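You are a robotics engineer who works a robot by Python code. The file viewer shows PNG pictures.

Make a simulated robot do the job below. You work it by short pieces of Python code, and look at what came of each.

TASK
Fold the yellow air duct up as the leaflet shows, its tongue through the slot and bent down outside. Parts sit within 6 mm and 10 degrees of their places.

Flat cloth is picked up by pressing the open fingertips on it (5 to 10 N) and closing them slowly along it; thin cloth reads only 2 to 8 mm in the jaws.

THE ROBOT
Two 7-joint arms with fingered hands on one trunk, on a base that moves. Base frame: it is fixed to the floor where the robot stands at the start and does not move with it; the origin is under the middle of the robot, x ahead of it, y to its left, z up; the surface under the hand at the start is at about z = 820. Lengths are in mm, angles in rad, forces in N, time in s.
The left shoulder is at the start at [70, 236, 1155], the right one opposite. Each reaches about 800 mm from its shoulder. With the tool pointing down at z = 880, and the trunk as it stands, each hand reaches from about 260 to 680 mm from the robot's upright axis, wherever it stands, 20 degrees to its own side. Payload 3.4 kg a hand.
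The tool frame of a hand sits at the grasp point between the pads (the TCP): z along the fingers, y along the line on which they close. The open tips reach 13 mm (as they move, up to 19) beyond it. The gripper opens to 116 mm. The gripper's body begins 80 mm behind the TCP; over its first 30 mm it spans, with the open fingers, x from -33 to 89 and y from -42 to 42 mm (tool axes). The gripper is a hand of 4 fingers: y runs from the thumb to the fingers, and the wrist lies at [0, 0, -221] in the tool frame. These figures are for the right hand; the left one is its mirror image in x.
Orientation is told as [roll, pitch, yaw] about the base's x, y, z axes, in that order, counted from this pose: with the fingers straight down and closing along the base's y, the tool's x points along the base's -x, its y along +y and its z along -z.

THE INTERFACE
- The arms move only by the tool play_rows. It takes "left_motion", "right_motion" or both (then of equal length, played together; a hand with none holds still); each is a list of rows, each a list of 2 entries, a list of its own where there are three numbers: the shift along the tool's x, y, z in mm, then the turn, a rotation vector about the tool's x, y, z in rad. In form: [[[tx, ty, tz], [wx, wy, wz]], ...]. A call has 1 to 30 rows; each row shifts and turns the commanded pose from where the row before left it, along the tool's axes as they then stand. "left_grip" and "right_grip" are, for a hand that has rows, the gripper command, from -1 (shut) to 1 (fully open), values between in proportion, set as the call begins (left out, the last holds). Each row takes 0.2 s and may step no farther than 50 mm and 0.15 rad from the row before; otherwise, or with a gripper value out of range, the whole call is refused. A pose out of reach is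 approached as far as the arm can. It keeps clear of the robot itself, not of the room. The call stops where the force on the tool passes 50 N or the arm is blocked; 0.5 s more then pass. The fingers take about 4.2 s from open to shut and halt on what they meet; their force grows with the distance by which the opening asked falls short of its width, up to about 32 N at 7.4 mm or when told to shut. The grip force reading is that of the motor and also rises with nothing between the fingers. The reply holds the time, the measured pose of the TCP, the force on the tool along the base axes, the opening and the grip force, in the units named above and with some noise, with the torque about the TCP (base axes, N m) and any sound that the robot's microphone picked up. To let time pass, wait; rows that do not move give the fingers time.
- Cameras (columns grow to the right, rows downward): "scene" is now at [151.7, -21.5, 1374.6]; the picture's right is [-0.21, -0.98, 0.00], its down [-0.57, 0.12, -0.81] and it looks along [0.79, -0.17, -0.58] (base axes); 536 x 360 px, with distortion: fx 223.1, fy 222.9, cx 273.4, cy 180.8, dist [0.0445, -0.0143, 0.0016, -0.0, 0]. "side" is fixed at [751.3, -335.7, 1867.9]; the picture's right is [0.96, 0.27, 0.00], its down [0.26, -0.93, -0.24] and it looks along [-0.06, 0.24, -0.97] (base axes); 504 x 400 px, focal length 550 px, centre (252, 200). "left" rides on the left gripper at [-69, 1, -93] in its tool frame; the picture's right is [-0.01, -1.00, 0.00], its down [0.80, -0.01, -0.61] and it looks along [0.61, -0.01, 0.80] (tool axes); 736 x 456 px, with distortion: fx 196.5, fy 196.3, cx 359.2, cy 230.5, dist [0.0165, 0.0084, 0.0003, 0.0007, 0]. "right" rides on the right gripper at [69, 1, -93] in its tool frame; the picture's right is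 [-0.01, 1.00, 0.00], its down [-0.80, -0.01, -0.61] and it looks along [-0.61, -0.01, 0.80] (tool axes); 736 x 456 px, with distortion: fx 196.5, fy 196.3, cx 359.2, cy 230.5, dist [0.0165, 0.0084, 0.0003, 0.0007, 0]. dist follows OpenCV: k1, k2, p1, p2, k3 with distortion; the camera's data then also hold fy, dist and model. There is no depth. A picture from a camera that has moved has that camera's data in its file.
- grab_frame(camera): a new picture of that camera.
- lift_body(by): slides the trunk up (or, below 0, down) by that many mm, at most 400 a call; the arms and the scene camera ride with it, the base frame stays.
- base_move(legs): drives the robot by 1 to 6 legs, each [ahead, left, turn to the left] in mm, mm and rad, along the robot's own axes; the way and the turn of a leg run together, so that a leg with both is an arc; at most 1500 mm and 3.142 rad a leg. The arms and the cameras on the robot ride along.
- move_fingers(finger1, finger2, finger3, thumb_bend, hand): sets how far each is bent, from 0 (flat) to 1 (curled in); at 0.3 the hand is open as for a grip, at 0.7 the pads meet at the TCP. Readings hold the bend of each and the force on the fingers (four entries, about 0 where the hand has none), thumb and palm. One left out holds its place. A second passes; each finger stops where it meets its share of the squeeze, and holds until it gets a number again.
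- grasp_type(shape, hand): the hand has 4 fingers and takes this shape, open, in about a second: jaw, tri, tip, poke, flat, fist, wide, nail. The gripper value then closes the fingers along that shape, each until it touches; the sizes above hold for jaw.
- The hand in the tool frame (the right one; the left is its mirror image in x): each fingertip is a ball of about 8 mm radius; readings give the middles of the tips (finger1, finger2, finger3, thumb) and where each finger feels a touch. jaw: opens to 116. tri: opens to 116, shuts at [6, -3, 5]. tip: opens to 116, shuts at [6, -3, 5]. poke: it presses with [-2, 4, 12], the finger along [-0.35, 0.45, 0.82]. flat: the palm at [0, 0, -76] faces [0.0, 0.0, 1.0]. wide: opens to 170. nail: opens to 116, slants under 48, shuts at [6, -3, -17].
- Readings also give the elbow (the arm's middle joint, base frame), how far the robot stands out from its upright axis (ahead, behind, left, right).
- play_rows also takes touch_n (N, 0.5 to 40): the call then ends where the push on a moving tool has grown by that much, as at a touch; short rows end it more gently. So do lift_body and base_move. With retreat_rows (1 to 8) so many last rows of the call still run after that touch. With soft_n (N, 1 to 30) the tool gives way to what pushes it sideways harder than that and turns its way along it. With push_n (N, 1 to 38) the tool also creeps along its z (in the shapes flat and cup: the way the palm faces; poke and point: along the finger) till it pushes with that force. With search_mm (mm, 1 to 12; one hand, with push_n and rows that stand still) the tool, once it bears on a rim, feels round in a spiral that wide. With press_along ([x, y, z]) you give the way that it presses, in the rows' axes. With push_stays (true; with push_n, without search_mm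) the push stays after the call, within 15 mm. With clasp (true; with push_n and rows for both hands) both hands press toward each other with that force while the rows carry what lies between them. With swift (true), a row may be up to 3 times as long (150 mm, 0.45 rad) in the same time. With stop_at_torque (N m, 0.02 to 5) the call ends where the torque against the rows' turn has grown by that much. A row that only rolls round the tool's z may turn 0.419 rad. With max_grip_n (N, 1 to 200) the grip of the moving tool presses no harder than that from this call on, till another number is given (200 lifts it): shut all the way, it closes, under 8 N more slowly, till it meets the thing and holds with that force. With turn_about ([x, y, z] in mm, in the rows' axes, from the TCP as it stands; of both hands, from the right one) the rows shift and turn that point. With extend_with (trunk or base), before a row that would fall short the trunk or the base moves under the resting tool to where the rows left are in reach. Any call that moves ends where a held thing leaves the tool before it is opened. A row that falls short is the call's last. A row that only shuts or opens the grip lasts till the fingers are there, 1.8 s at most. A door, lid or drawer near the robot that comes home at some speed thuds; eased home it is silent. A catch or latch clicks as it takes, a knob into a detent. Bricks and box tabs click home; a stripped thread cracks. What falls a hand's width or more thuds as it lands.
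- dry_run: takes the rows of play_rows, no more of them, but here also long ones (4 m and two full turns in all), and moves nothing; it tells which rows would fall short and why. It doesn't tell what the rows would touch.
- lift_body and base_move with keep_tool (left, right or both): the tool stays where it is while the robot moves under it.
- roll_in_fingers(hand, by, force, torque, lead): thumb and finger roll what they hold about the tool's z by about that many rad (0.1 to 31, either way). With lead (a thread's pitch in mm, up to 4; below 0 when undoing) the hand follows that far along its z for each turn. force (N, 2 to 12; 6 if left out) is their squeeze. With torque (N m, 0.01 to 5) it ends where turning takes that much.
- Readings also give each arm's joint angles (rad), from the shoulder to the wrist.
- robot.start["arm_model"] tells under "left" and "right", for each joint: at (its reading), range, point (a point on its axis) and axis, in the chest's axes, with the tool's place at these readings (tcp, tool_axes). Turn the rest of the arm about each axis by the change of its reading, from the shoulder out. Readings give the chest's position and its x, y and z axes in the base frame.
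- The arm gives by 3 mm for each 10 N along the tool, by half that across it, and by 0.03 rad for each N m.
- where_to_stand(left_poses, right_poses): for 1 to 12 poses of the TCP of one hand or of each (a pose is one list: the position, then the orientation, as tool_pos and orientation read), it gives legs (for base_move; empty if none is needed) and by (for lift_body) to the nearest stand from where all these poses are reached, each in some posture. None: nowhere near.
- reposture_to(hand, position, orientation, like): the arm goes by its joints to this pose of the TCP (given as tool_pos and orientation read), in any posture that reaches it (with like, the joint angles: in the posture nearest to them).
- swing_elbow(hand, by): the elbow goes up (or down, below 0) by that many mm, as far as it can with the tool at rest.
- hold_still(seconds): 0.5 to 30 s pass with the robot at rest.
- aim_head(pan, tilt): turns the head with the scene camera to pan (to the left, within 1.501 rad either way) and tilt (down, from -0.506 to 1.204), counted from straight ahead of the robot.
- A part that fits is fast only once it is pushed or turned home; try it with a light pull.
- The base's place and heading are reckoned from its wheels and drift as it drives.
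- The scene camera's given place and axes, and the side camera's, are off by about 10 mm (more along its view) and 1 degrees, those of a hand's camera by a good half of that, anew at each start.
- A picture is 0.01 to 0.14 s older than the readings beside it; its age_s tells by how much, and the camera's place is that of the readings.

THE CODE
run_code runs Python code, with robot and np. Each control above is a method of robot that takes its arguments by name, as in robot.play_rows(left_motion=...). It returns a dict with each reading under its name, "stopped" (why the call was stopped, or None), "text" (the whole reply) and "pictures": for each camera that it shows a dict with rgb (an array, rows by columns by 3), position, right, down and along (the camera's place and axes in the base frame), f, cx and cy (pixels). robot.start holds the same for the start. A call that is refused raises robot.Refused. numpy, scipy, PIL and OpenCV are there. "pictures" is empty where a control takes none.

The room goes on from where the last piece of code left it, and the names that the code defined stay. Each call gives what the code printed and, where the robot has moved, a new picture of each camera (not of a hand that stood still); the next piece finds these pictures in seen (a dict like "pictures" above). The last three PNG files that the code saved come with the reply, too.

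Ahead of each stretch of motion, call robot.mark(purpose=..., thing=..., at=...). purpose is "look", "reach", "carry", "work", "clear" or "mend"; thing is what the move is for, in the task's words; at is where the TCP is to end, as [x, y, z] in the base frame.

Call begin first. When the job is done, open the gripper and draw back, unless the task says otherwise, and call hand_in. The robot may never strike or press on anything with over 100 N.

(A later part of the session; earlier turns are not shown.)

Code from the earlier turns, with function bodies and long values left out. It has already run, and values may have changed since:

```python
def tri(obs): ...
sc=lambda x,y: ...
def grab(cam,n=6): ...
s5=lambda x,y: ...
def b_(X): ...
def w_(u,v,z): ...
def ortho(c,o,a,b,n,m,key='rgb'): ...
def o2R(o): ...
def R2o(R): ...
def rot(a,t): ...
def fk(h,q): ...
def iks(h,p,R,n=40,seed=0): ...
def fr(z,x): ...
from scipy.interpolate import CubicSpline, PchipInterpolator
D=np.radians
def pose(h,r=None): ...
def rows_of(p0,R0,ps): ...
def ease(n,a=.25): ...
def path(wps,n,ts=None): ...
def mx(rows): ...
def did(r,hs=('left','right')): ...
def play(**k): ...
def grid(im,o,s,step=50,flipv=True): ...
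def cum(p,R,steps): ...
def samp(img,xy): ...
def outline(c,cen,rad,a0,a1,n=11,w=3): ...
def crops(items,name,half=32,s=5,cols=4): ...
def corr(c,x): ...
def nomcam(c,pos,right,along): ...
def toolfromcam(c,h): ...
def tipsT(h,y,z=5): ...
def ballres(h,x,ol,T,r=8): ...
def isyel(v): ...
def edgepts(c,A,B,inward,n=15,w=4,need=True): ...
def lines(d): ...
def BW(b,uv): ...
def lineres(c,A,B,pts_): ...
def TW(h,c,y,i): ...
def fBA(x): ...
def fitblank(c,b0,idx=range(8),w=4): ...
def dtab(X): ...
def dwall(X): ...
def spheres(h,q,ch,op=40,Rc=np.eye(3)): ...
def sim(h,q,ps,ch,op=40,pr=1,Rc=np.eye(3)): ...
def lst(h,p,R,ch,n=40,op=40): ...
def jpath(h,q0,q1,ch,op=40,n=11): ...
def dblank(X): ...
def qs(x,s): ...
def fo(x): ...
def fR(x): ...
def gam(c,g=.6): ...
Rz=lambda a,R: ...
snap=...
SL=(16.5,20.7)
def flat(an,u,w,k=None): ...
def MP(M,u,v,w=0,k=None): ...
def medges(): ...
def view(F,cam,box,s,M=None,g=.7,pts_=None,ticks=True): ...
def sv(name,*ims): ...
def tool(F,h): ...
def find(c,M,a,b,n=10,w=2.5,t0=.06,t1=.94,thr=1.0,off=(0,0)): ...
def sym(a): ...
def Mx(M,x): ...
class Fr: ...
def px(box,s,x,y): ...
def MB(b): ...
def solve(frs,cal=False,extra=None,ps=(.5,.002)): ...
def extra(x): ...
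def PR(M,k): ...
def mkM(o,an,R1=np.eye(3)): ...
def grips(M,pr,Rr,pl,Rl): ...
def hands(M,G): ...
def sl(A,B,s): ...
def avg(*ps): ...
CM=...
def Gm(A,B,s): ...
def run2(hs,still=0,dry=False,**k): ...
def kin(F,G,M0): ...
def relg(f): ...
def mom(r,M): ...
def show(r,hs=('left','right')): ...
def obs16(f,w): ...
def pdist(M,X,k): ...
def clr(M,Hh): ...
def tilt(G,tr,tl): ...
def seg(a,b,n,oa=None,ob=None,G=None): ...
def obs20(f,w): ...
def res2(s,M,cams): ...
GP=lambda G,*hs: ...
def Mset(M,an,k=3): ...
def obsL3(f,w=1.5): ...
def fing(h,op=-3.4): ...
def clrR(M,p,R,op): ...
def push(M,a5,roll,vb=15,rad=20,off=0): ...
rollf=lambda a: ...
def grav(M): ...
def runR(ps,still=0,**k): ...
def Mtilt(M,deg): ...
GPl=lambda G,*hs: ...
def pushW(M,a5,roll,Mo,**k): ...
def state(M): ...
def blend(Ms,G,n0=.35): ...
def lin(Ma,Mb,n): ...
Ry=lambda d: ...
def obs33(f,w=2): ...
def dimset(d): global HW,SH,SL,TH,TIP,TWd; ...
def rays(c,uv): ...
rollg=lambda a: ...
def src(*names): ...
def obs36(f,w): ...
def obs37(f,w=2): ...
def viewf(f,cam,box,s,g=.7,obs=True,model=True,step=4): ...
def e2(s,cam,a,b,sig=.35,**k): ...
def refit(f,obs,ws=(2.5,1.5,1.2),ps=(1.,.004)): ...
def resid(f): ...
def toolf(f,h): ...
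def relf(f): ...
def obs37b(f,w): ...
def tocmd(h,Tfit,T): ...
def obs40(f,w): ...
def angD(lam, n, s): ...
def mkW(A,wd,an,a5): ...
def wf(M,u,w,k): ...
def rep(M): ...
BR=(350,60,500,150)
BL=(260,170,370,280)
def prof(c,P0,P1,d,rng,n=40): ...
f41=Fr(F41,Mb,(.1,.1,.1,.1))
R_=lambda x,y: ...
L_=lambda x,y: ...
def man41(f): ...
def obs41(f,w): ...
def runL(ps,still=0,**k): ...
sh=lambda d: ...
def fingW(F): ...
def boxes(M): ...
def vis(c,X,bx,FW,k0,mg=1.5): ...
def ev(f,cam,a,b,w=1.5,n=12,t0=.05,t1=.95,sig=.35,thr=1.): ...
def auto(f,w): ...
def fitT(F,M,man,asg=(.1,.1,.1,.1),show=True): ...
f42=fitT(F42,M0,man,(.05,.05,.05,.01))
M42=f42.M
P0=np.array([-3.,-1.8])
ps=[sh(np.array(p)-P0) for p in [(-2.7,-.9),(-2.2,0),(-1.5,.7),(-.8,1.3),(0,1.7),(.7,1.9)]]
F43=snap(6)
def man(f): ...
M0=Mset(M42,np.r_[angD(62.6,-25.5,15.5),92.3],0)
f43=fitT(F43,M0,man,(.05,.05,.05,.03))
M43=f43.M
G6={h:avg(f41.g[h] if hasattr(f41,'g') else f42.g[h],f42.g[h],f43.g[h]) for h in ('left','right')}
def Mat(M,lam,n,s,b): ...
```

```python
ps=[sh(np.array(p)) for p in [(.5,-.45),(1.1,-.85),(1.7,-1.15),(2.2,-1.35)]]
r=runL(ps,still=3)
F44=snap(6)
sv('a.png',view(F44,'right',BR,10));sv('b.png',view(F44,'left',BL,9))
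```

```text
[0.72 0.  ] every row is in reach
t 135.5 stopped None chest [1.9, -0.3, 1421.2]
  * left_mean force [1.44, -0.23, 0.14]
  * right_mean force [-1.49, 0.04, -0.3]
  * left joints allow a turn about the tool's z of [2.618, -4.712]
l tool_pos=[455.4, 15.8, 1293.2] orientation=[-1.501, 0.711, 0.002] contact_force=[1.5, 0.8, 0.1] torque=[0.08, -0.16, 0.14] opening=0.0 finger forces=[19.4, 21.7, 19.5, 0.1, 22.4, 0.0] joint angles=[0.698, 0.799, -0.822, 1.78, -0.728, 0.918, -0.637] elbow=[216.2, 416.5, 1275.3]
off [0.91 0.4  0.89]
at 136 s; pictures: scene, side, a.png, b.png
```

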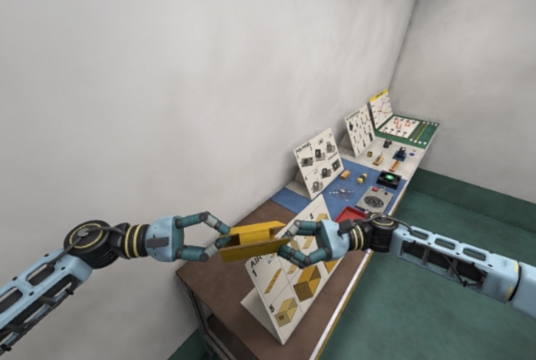

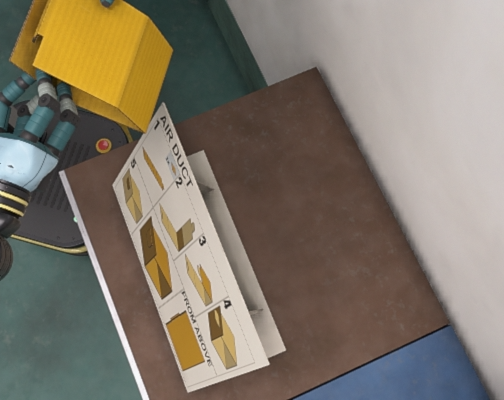

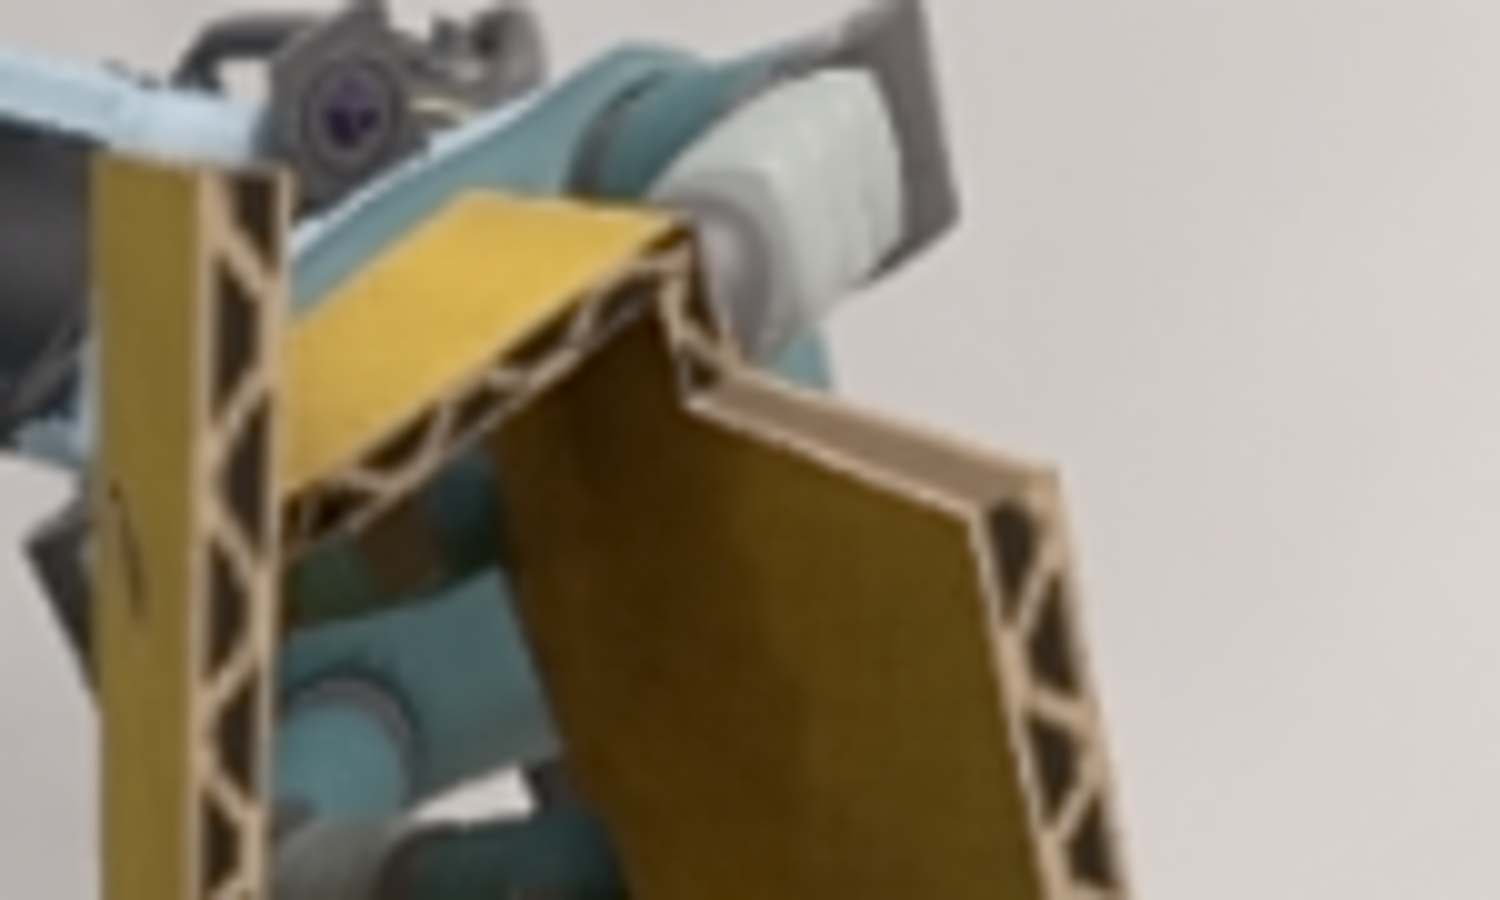

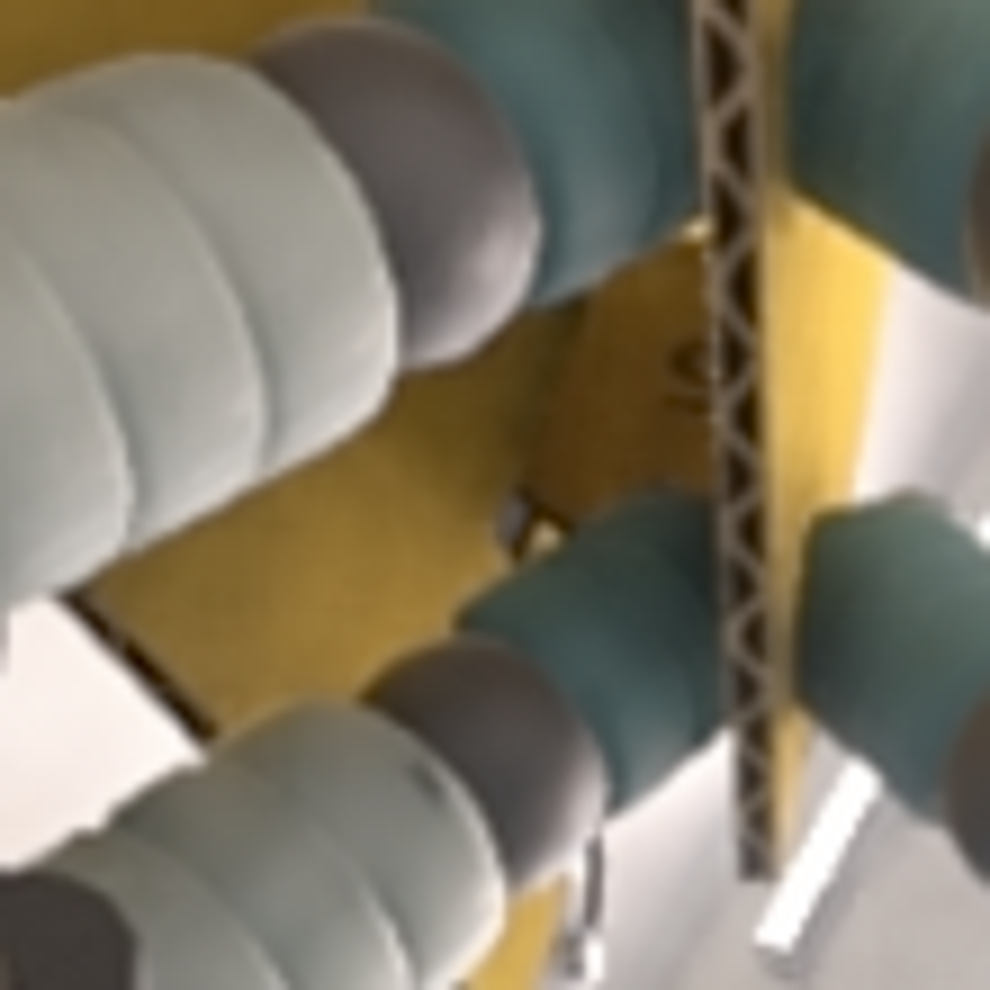

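```python
SO=MP(M43,np.mean(SL),0,0,0);NV,SV,VV=-M43[1][:,2],-M43[1][:,0],M43[1][:,1]
def Lp(st0,st):
    W=lambda s:SO+NV*s[1]+SV*s[2];R=rot(VV,D(st[0]-st0[0]));return (W(st)+R@(CM['left'][0]-W(st0)),R@CM['left'][1])
def Lpath(sts,n):
    S=np.array(sts,float);d=np.linalg.norm(np.diff(S,axis=0)*[.35,1,1],axis=1);ts=np.r_[0,np.cumsum(d)]/d.sum();return [Lp(S[0],s) for s in PchipInterpolator(ts,S)(np.clip(ease(n,.15),0,1))]
# check of the sense of rotation
Ma,Mb_=Mat(M43,62,-23,14,30),Mat(M43,50,-12,4,17);ha,hb=hands(Ma,G6)['left'],hands(Mb_,G6)['left'];print(hb[0]-ha[0],Lp((62,-23,14),(50,-12,4))[0]-CM['left'][0])
ps=Lpath([(62.3,-23.2,14.1),(62.3,-22.4,12),(62,-21.7,9.7),(61.5,-20.6,7.8),(60.5,-18.8,6.5)],9)
robot.mark(purpose='work',thing='put the tongue through the slot',at=ps[-1][0].tolist())
if np.linalg.norm(hb[0]-ha[0]-Lp((62,-23,14),(50,-12,4))[0]+CM['left'][0])<1:
    r=runL(ps,still=3)
    F45=snap(6)
    sv('a.png',view(F45,'right',(340,60,490,150),10));sv('b.png',view(F45,'left',BL,9))
```

```text
[-2.3  -0.06 -6.95] [-1.95 -0.05 -7.07]
[1.18 0.01] every row is in reach
t 138.0 stopped None chest [1.9, -0.4, 1421.2]
  * left_mean force [0.8, 0.14, 0.3]
  * right_mean force [-0.98, 0.05, -0.38]
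  * left joints allow a turn about the tool's z of [2.618, -4.712]
l tool_pos=[454.9, 15.9, 1283.6] orientation=[-1.505, 0.686, -0.002] contact_force=[1.0, 0.0, -0.4] torque=[0.05, -0.05, 0.11] opening=0.0 finger forces=[19.4, 21.2, 20.1, 0.0, 21.2, 0.0] joint angles=[0.677, 0.791, -0.819, 1.77, -0.733, 0.922, -0.681] elbow=[213.6, 418.0, 1272.5]
off [ 0.91  0.53 -0.9 ]
at 138 s; pictures: scene, left, side, a.png, b.png
```

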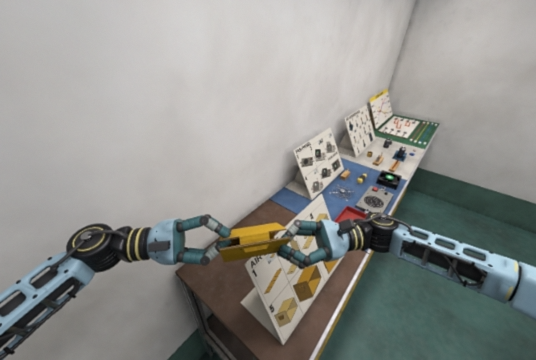

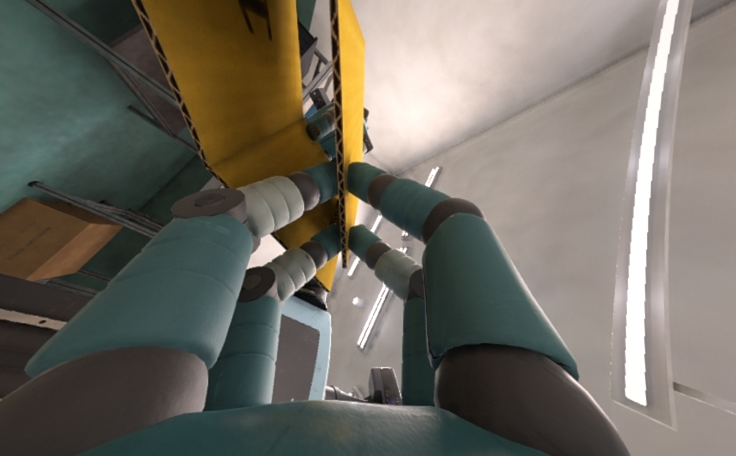

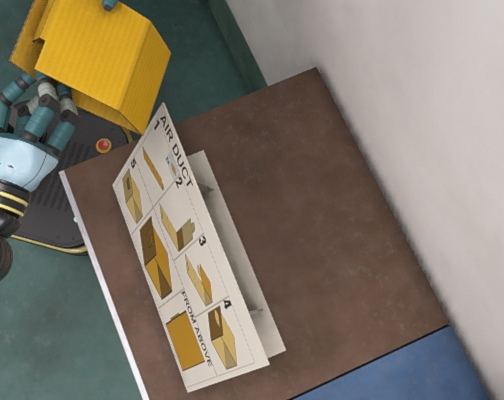

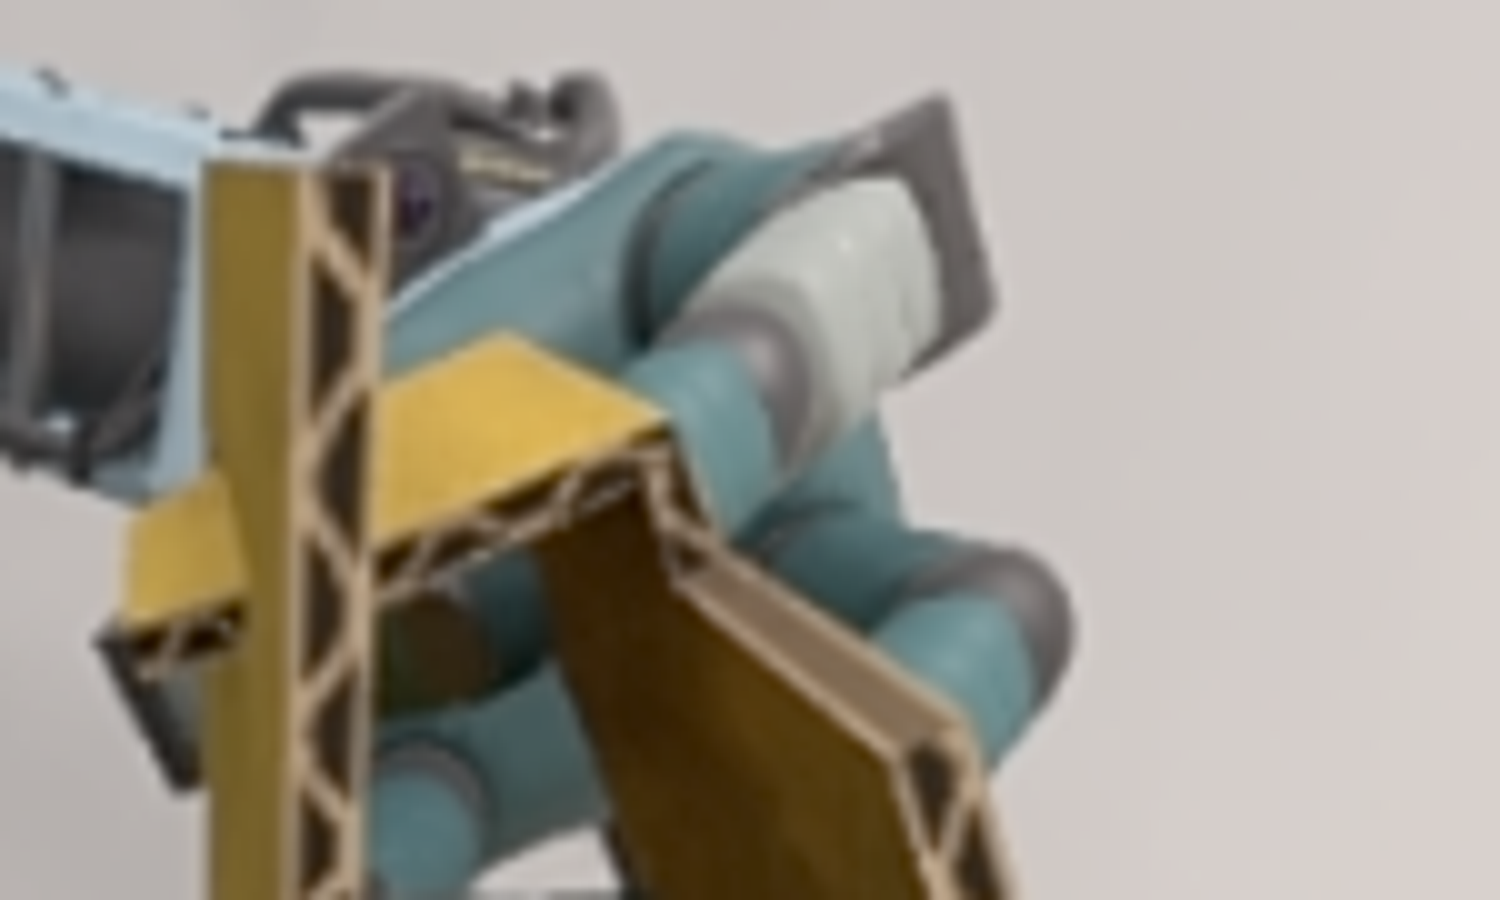

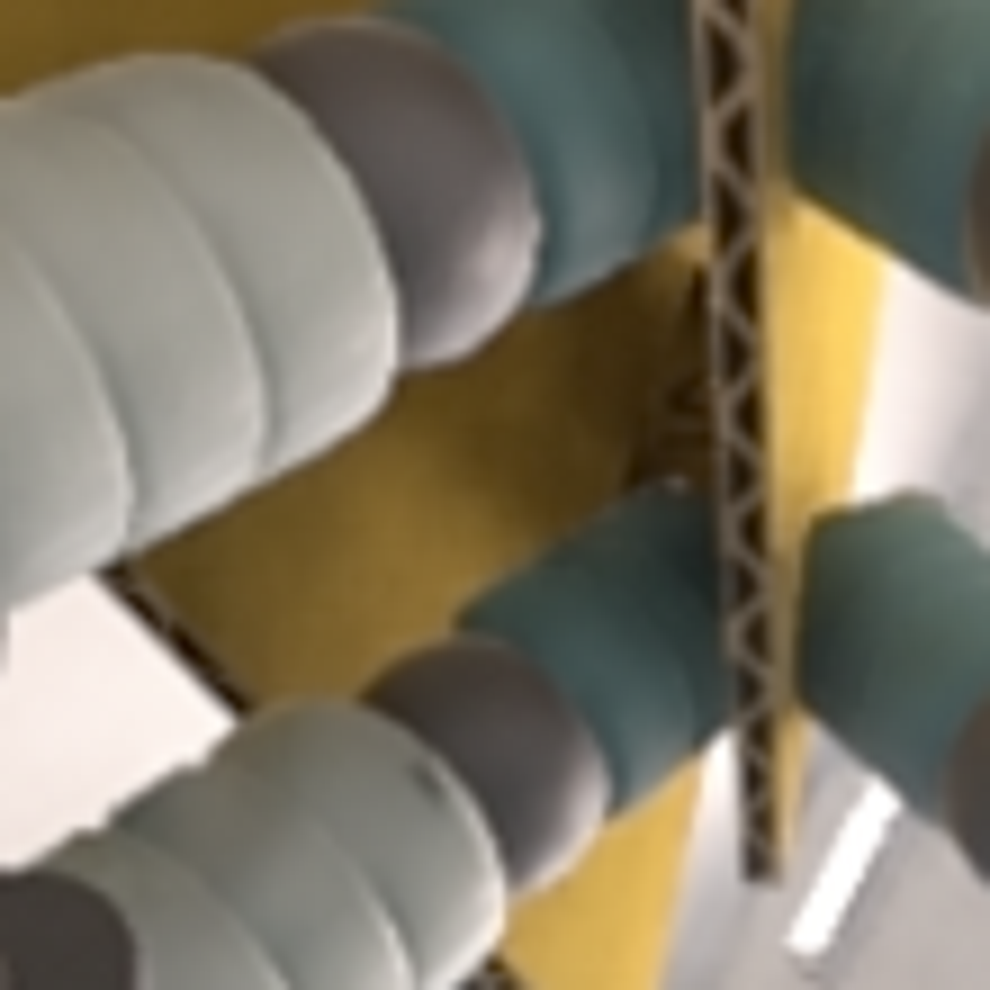

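```python
BR=(340,60,490,150)
def man(f):
    f.p('right','(0,-W,t,0)',R_(392,168));f.p('right','(0,-W,-t,0)',R_(296,167));f.p('right','(0,W,-t,0)',R_(201,158))
    f.p('right','(SH,-W,-t,3)',R_(972,715));f.p('right','(SH,-W,t,3)',R_(885,768));f.p('right','(SH,-T,t,3)',R_(668,582));f.p('right','(SH,-T,-t,3)',R_(725,543))
    f.p('left','(SH,W,0,3)',L_(760,883),.6)
    f.l('right','(TIP,-20,-t,4)','(TIP,20,-t,4)',[R_(123,630),R_(126,520)]);f.p('right','(TIP,-20.5,-t,4)',R_(123,637),.5)
    f.l('left','(0,W,-t,0)','(H1,W,-t,0)',[L_(100,585),L_(225,712)],.5)
f45=fitT(F45,Mat(M43,60.5,-18.5,5.5,17),man,(.05,.05,.05,.1));M45=f45.M
```

```text
angles [ 34.55 137.07  37.51  83.14] med 0.38 {'left': [0.7, 0.6, -0.1, -1.0, 1.1, -0.5], 'right': [-0.4, 0.9, 0.1, -2.5, -1.2, -0.6]}
angles [ 33.36 137.92  36.91  83.19] med 0.95 {'left': [0.7, 1.0, 0.2, -4.3, 1.4, 4.2], 'right': [-0.2, 1.4, 0.3, -0.3, -1.7, 3.1]}
angles [ 33.11 138.31  36.43  83.51] med 0.7 {'left': [0.6, 1.1, 1.0, -3.9, 3.1, 2.4], 'right': [0.1, 1.3, 1.2, -1.2, 0.5, 2.3]}
right [ 60.54 -59.27  -0.24] [ 1.15  0.24 -0.2 ]
left [79.25 55.17 -0.6 ] [-4.31 -0.47  0.23]
o [ 441.14  -40.66 1225.7 ] R1 [-0.66 34.54  0.33]
lam 62.2 beta 21.4 D [-19.02   6.96] tip [ 7.16 -3.28] an [ 33.1 138.3  36.4  83.5]
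P [ 7.7  -1.88] Q [ 6.61 -4.67]
at 138 s; pictures: a.png, b.png
```

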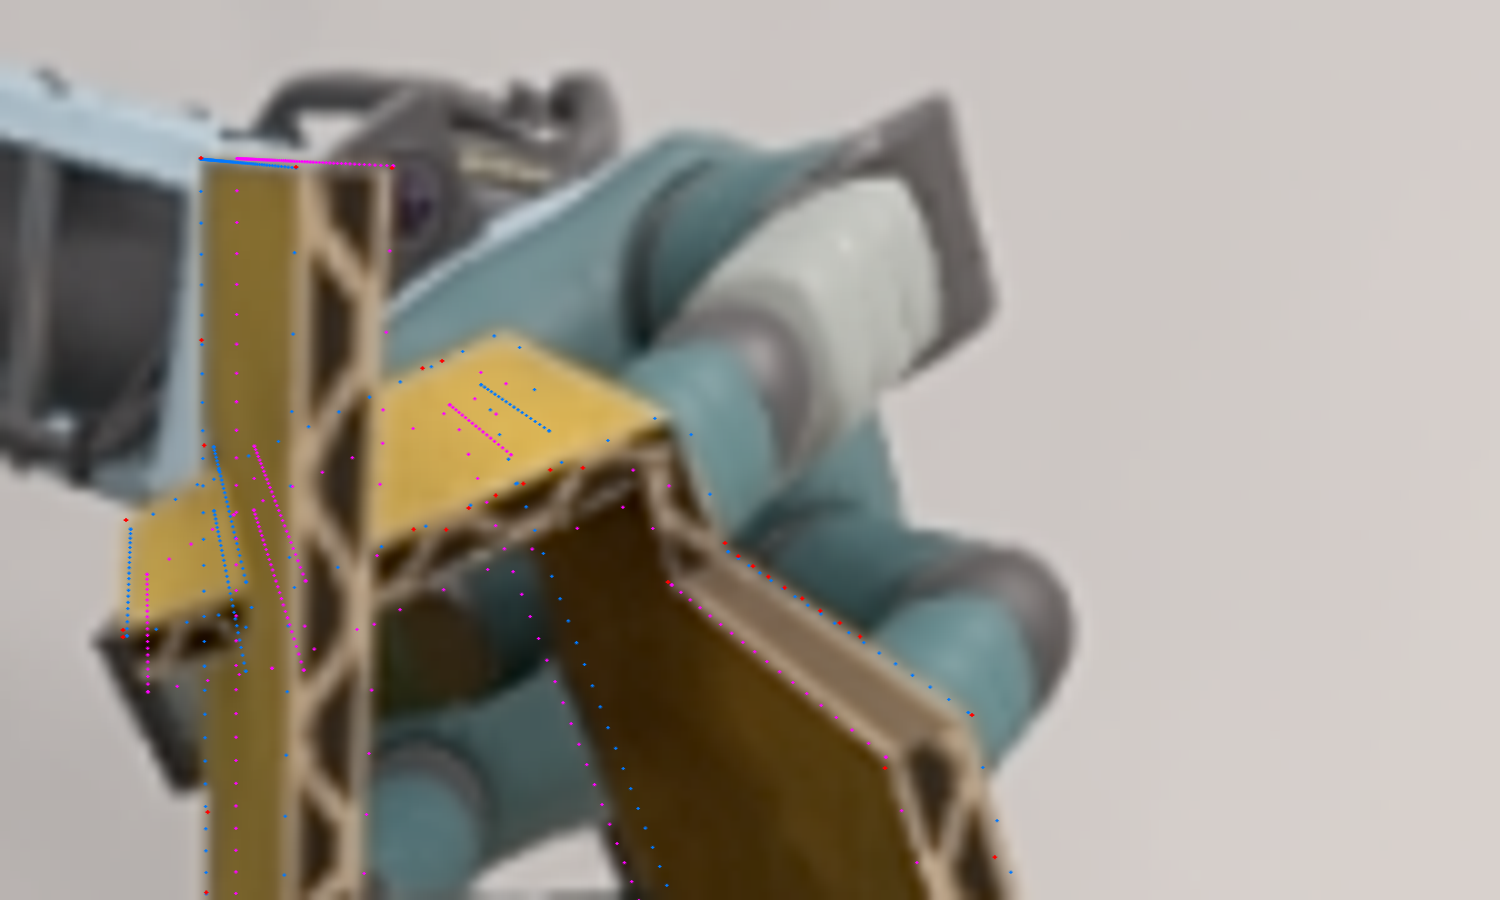

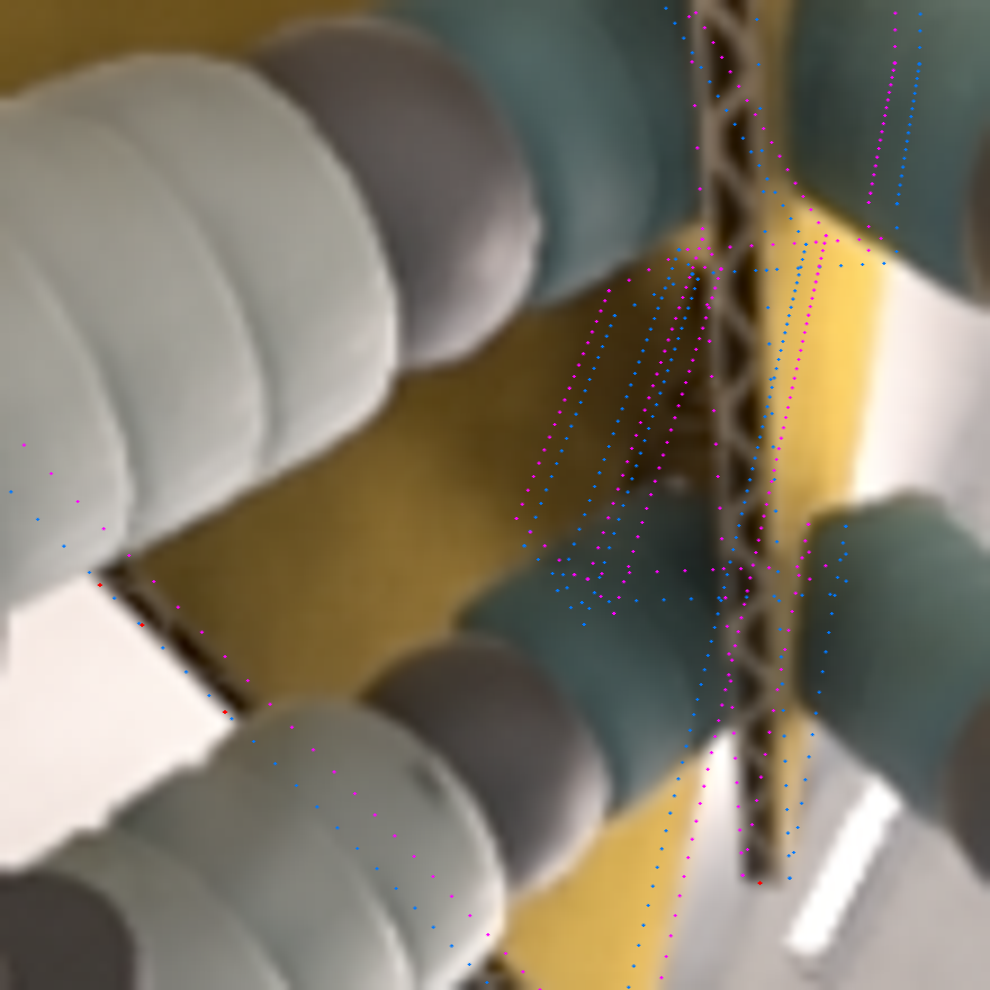

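```python
SO=MP(M45,np.mean(SL),0,0,0)*.5+SO*.5
sts=[(61.5,-19,6.9),(52,-13.6,4.7),(42,-9.5,3.2),(34,-5.8,1.9),(28,-3.,.9)]
ps=Lpath(sts,14)
robot.mark(purpose='work',thing='push the tongue through the slot',at=ps[-1][0].tolist())
r=runL(ps,still=3)
F46=snap(6);BR=(305,60,455,160)
sv('a.png',view(F46,'right',BR,10));sv('b.png',view(F46,'left',(200,100,420,330),4.5));sv('c.png',view(F46,'right',(200,0,736,400),2.5))
```

```text
[1.1  0.06] every row is in reach
t 141.5 stopped None chest [1.9, -0.4, 1421.1]
  * left_mean force [1.45, 1.96, 1.82]
  * right_mean force [-1.38, -1.78, -2.13]
  * left joints allow a turn about the tool's z of [2.094, -5.236]
l tool_pos=[450.1, 15.9, 1292.9] orientation=[-1.492, 0.105, 0.006] contact_force=[1.1, 1.8, 1.6] torque=[-0.07, 0.06, 0.07] opening=0.0 finger forces=[20.4, 20.0, 21.4, 0.0, 20.7, 0.0] joint angles=[0.621, 0.798, -0.74, 1.852, -0.843, 0.885, -1.148] elbow=[208.1, 417.7, 1266.0]
off [0.12 0.57 0.72]
at 142 s; pictures: scene, left, side, a.png, b.png, c.png
```

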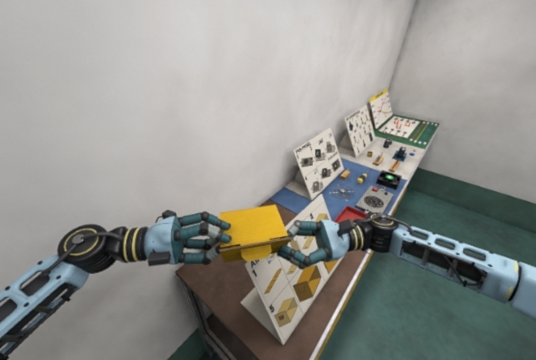

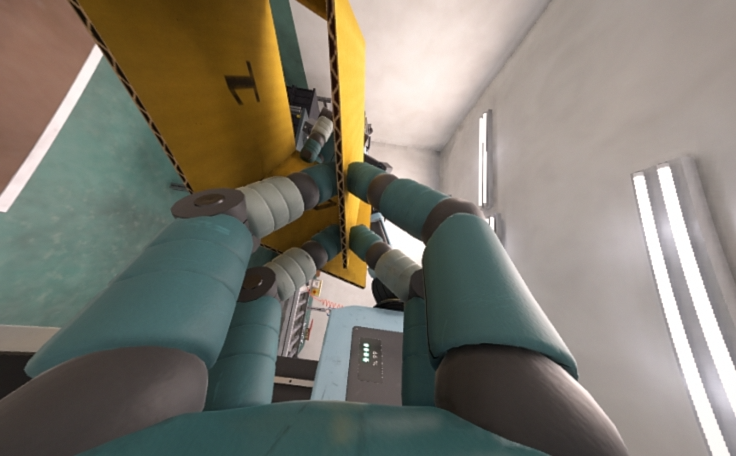

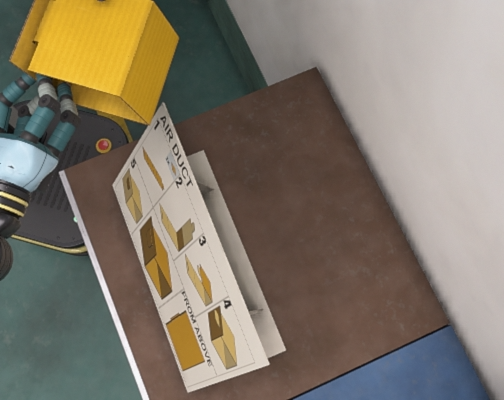

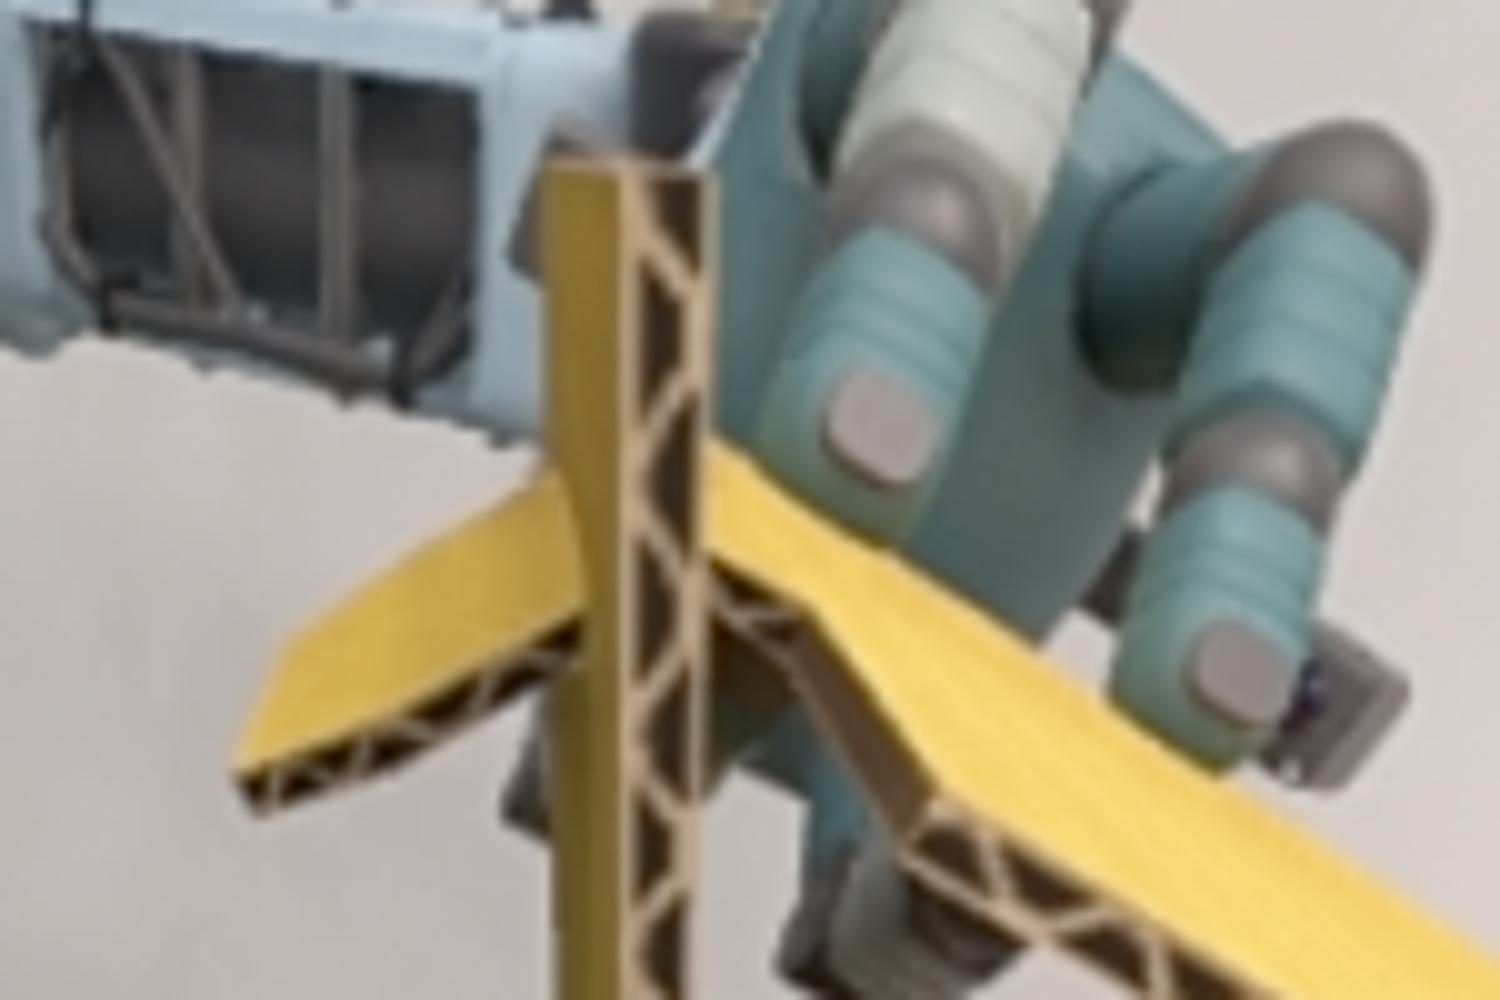

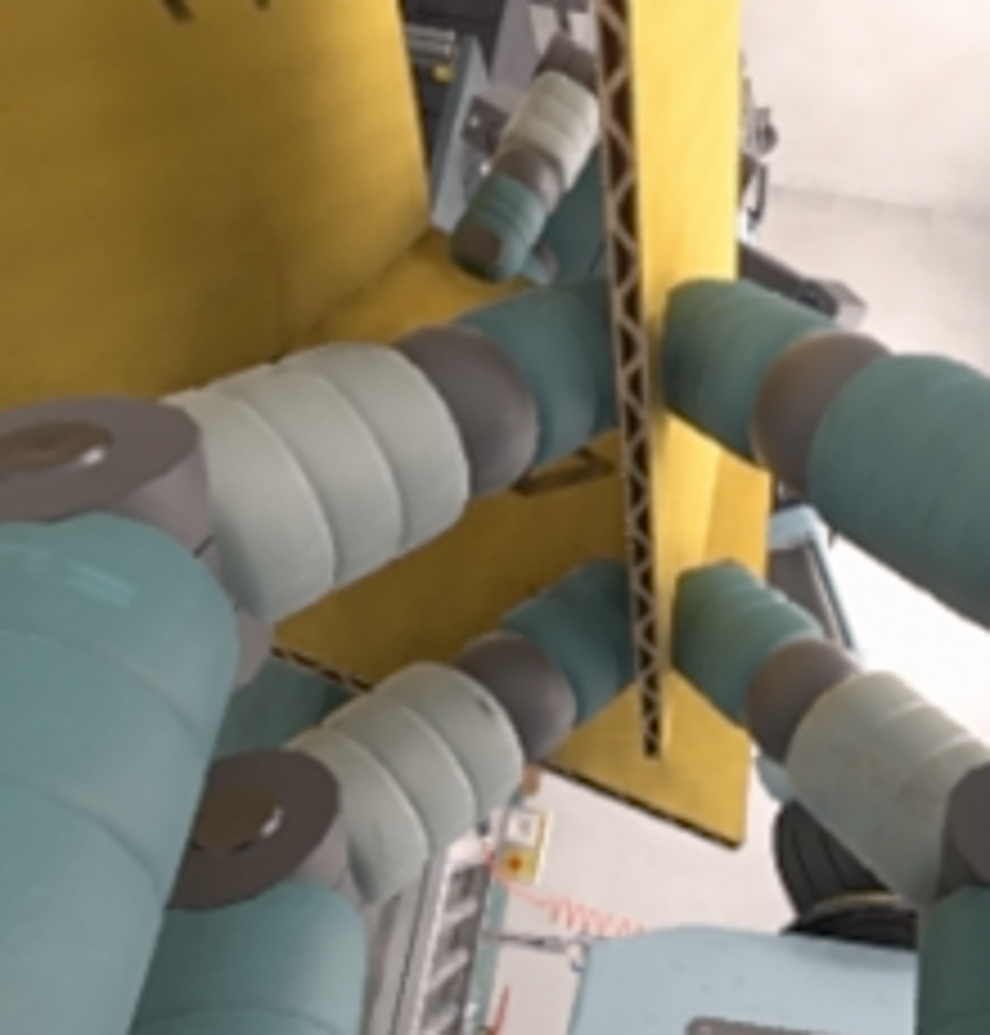

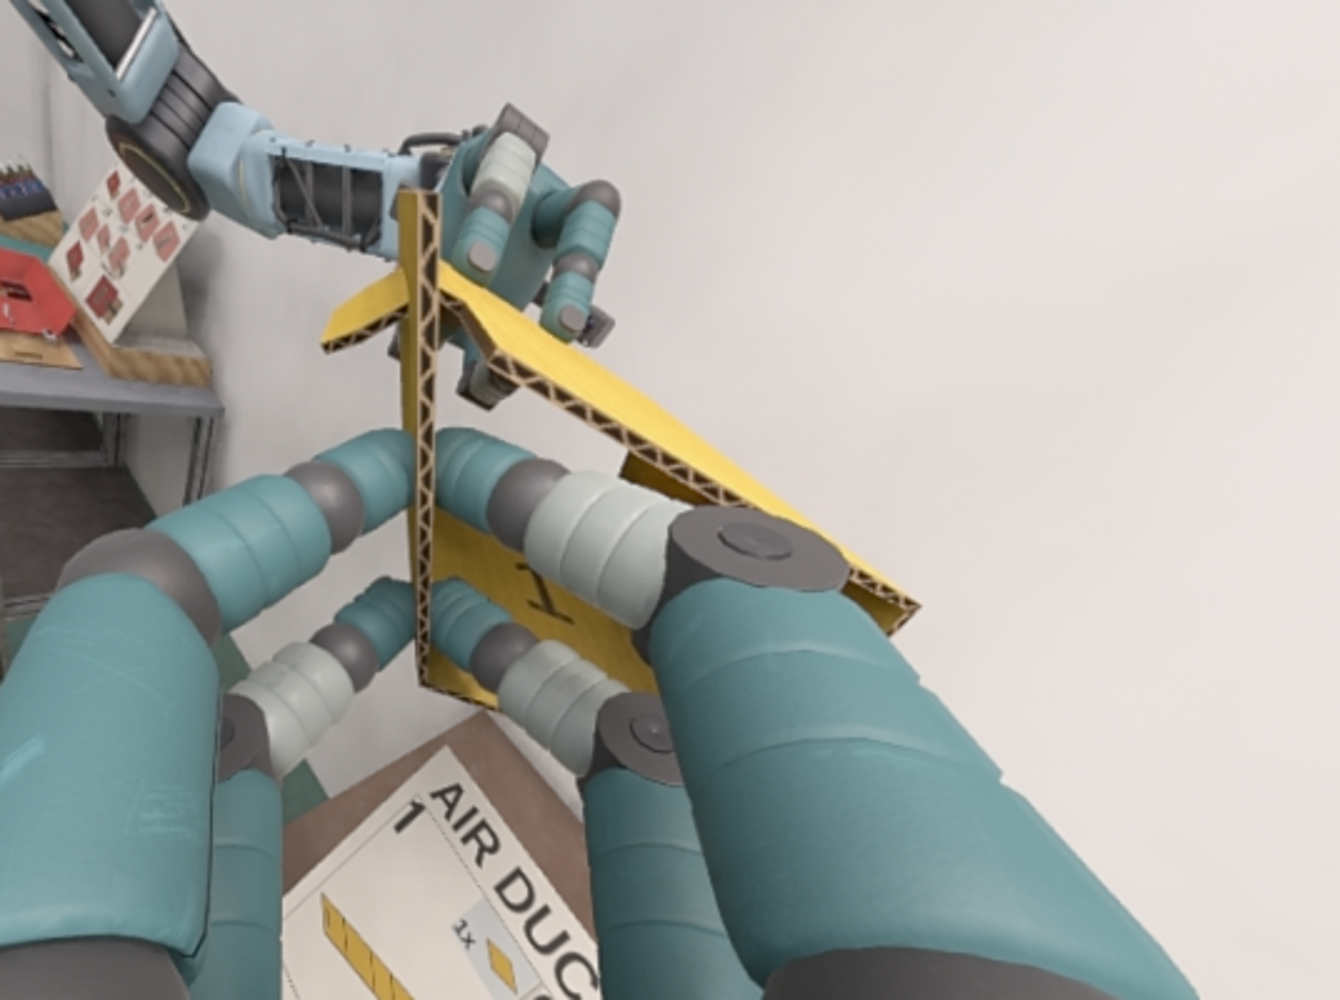

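```python
def auto(f,w):
    for a,b_2 in [('(H3,-W,-t,3)','(SH,-W,-t,3)'),('(H1,-W,t,1)','(H2,-W,t,1)'),('(0,W,t,0)','(0,-W,t,0)'),('(H2,-W,t,2)','(H3,-W,t,2)')]: ev(f,'left',a,b_2,w)
    for a,b_2 in [('(H3,W,-t,3)','(H3,-W,-t,3)'),('(H1,W,t,1)','(H2,W,t,1)'),('(H2,W,t,2)','(H3,W,t,2)'),('(0,W,-t,0)','(H1,W,-t,0)'),('(H5+3,T,-t,4)','(TIP-8,T,-t,4)')]: ev(f,'right',a,b_2,w)
L2=lambda x,y:px((200,100),4.5,x,y);R2=lambda x,y:px((200,0),2.5,x,y)
def man(f):
    f.p('right','(0,-W,t,0)',R_(720,172));f.p('right','(0,-W,-t,0)',R_(620,170));f.p('right','(0,W,-t,0)',R_(542,163))
    f.p('right','(SH,-W,-t,3)',R_(940,785));f.p('right','(SH,-W,t,3)',R_(895,862));f.p('right','(SH,-T,t,3)',R_(783,668),.6);f.p('right','(SH,-T,-t,3)',R_(812,606))
    f.p('left','(SH,W,0,3)',L2(653,757),.6);f.p('left','(0,W,t,0)',L2(745,843),.6);f.p('left','(H1,-W,t,0)',L2(432,229),.6)
    f.l('right','(TIP,-20,-t,4)','(TIP,20,-t,4)',[R_(232,765),R_(283,655)]);f.p('right','(TIP,-20.5,-t,4)',R_(228,772),.5);f.p('right','(TIP,-20.5,t,4)',R_(258,824),.5)
    f.p('right','(H1,-W,0,0)',R2(424,686),.7);f.p('right','(H3,-W,0,3)',R2(914,606),.7)
f46=fitT(F46,Mat(M43,28,-3.5,1,26),man,(.05,.05,.05,.1));M46=f46.M
```

```text
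angles [ 60.86 114.39  65.29  53.99] med 0.31 {'left': [0.7, 0.1, -0.6, 2.0, 2.7, 3.2], 'right': [-0.6, 0.7, -0.1, 0.1, -0.0, 2.8]}
angles [ 60.81 114.47  65.14  54.37] med 0.3 {'left': [0.6, 0.1, 0.1, 0.8, 1.0, 2.5], 'right': [-0.2, 0.4, 0.4, -0.9, -0.8, 2.4]}
angles [ 60.77 114.5   65.12  54.34] med 0.27 {'left': [0.6, 0.1, 0.0, 0.5, 1.0, 2.7], 'right': [-0.2, 0.4, 0.4, -0.7, -1.2, 2.2]}
right [ 60.42 -58.98   0.19] [ 1.2   0.58 -0.14]
left [77.09 56.24 -1.15] [-4.97 -1.02 -0.01]
o [ 440.1   -41.3  1225.49] R1 [-0.72  6.55  0.57]
lam 29.6 beta 24.7 D [-4.72  2.19] tip [20.81 -9.58] an [ 60.8 114.5  65.1  54.3]
P [21.44 -8.21] Q [ 20.18 -10.94]
at 142 s; pictures: a.png, b.png
```

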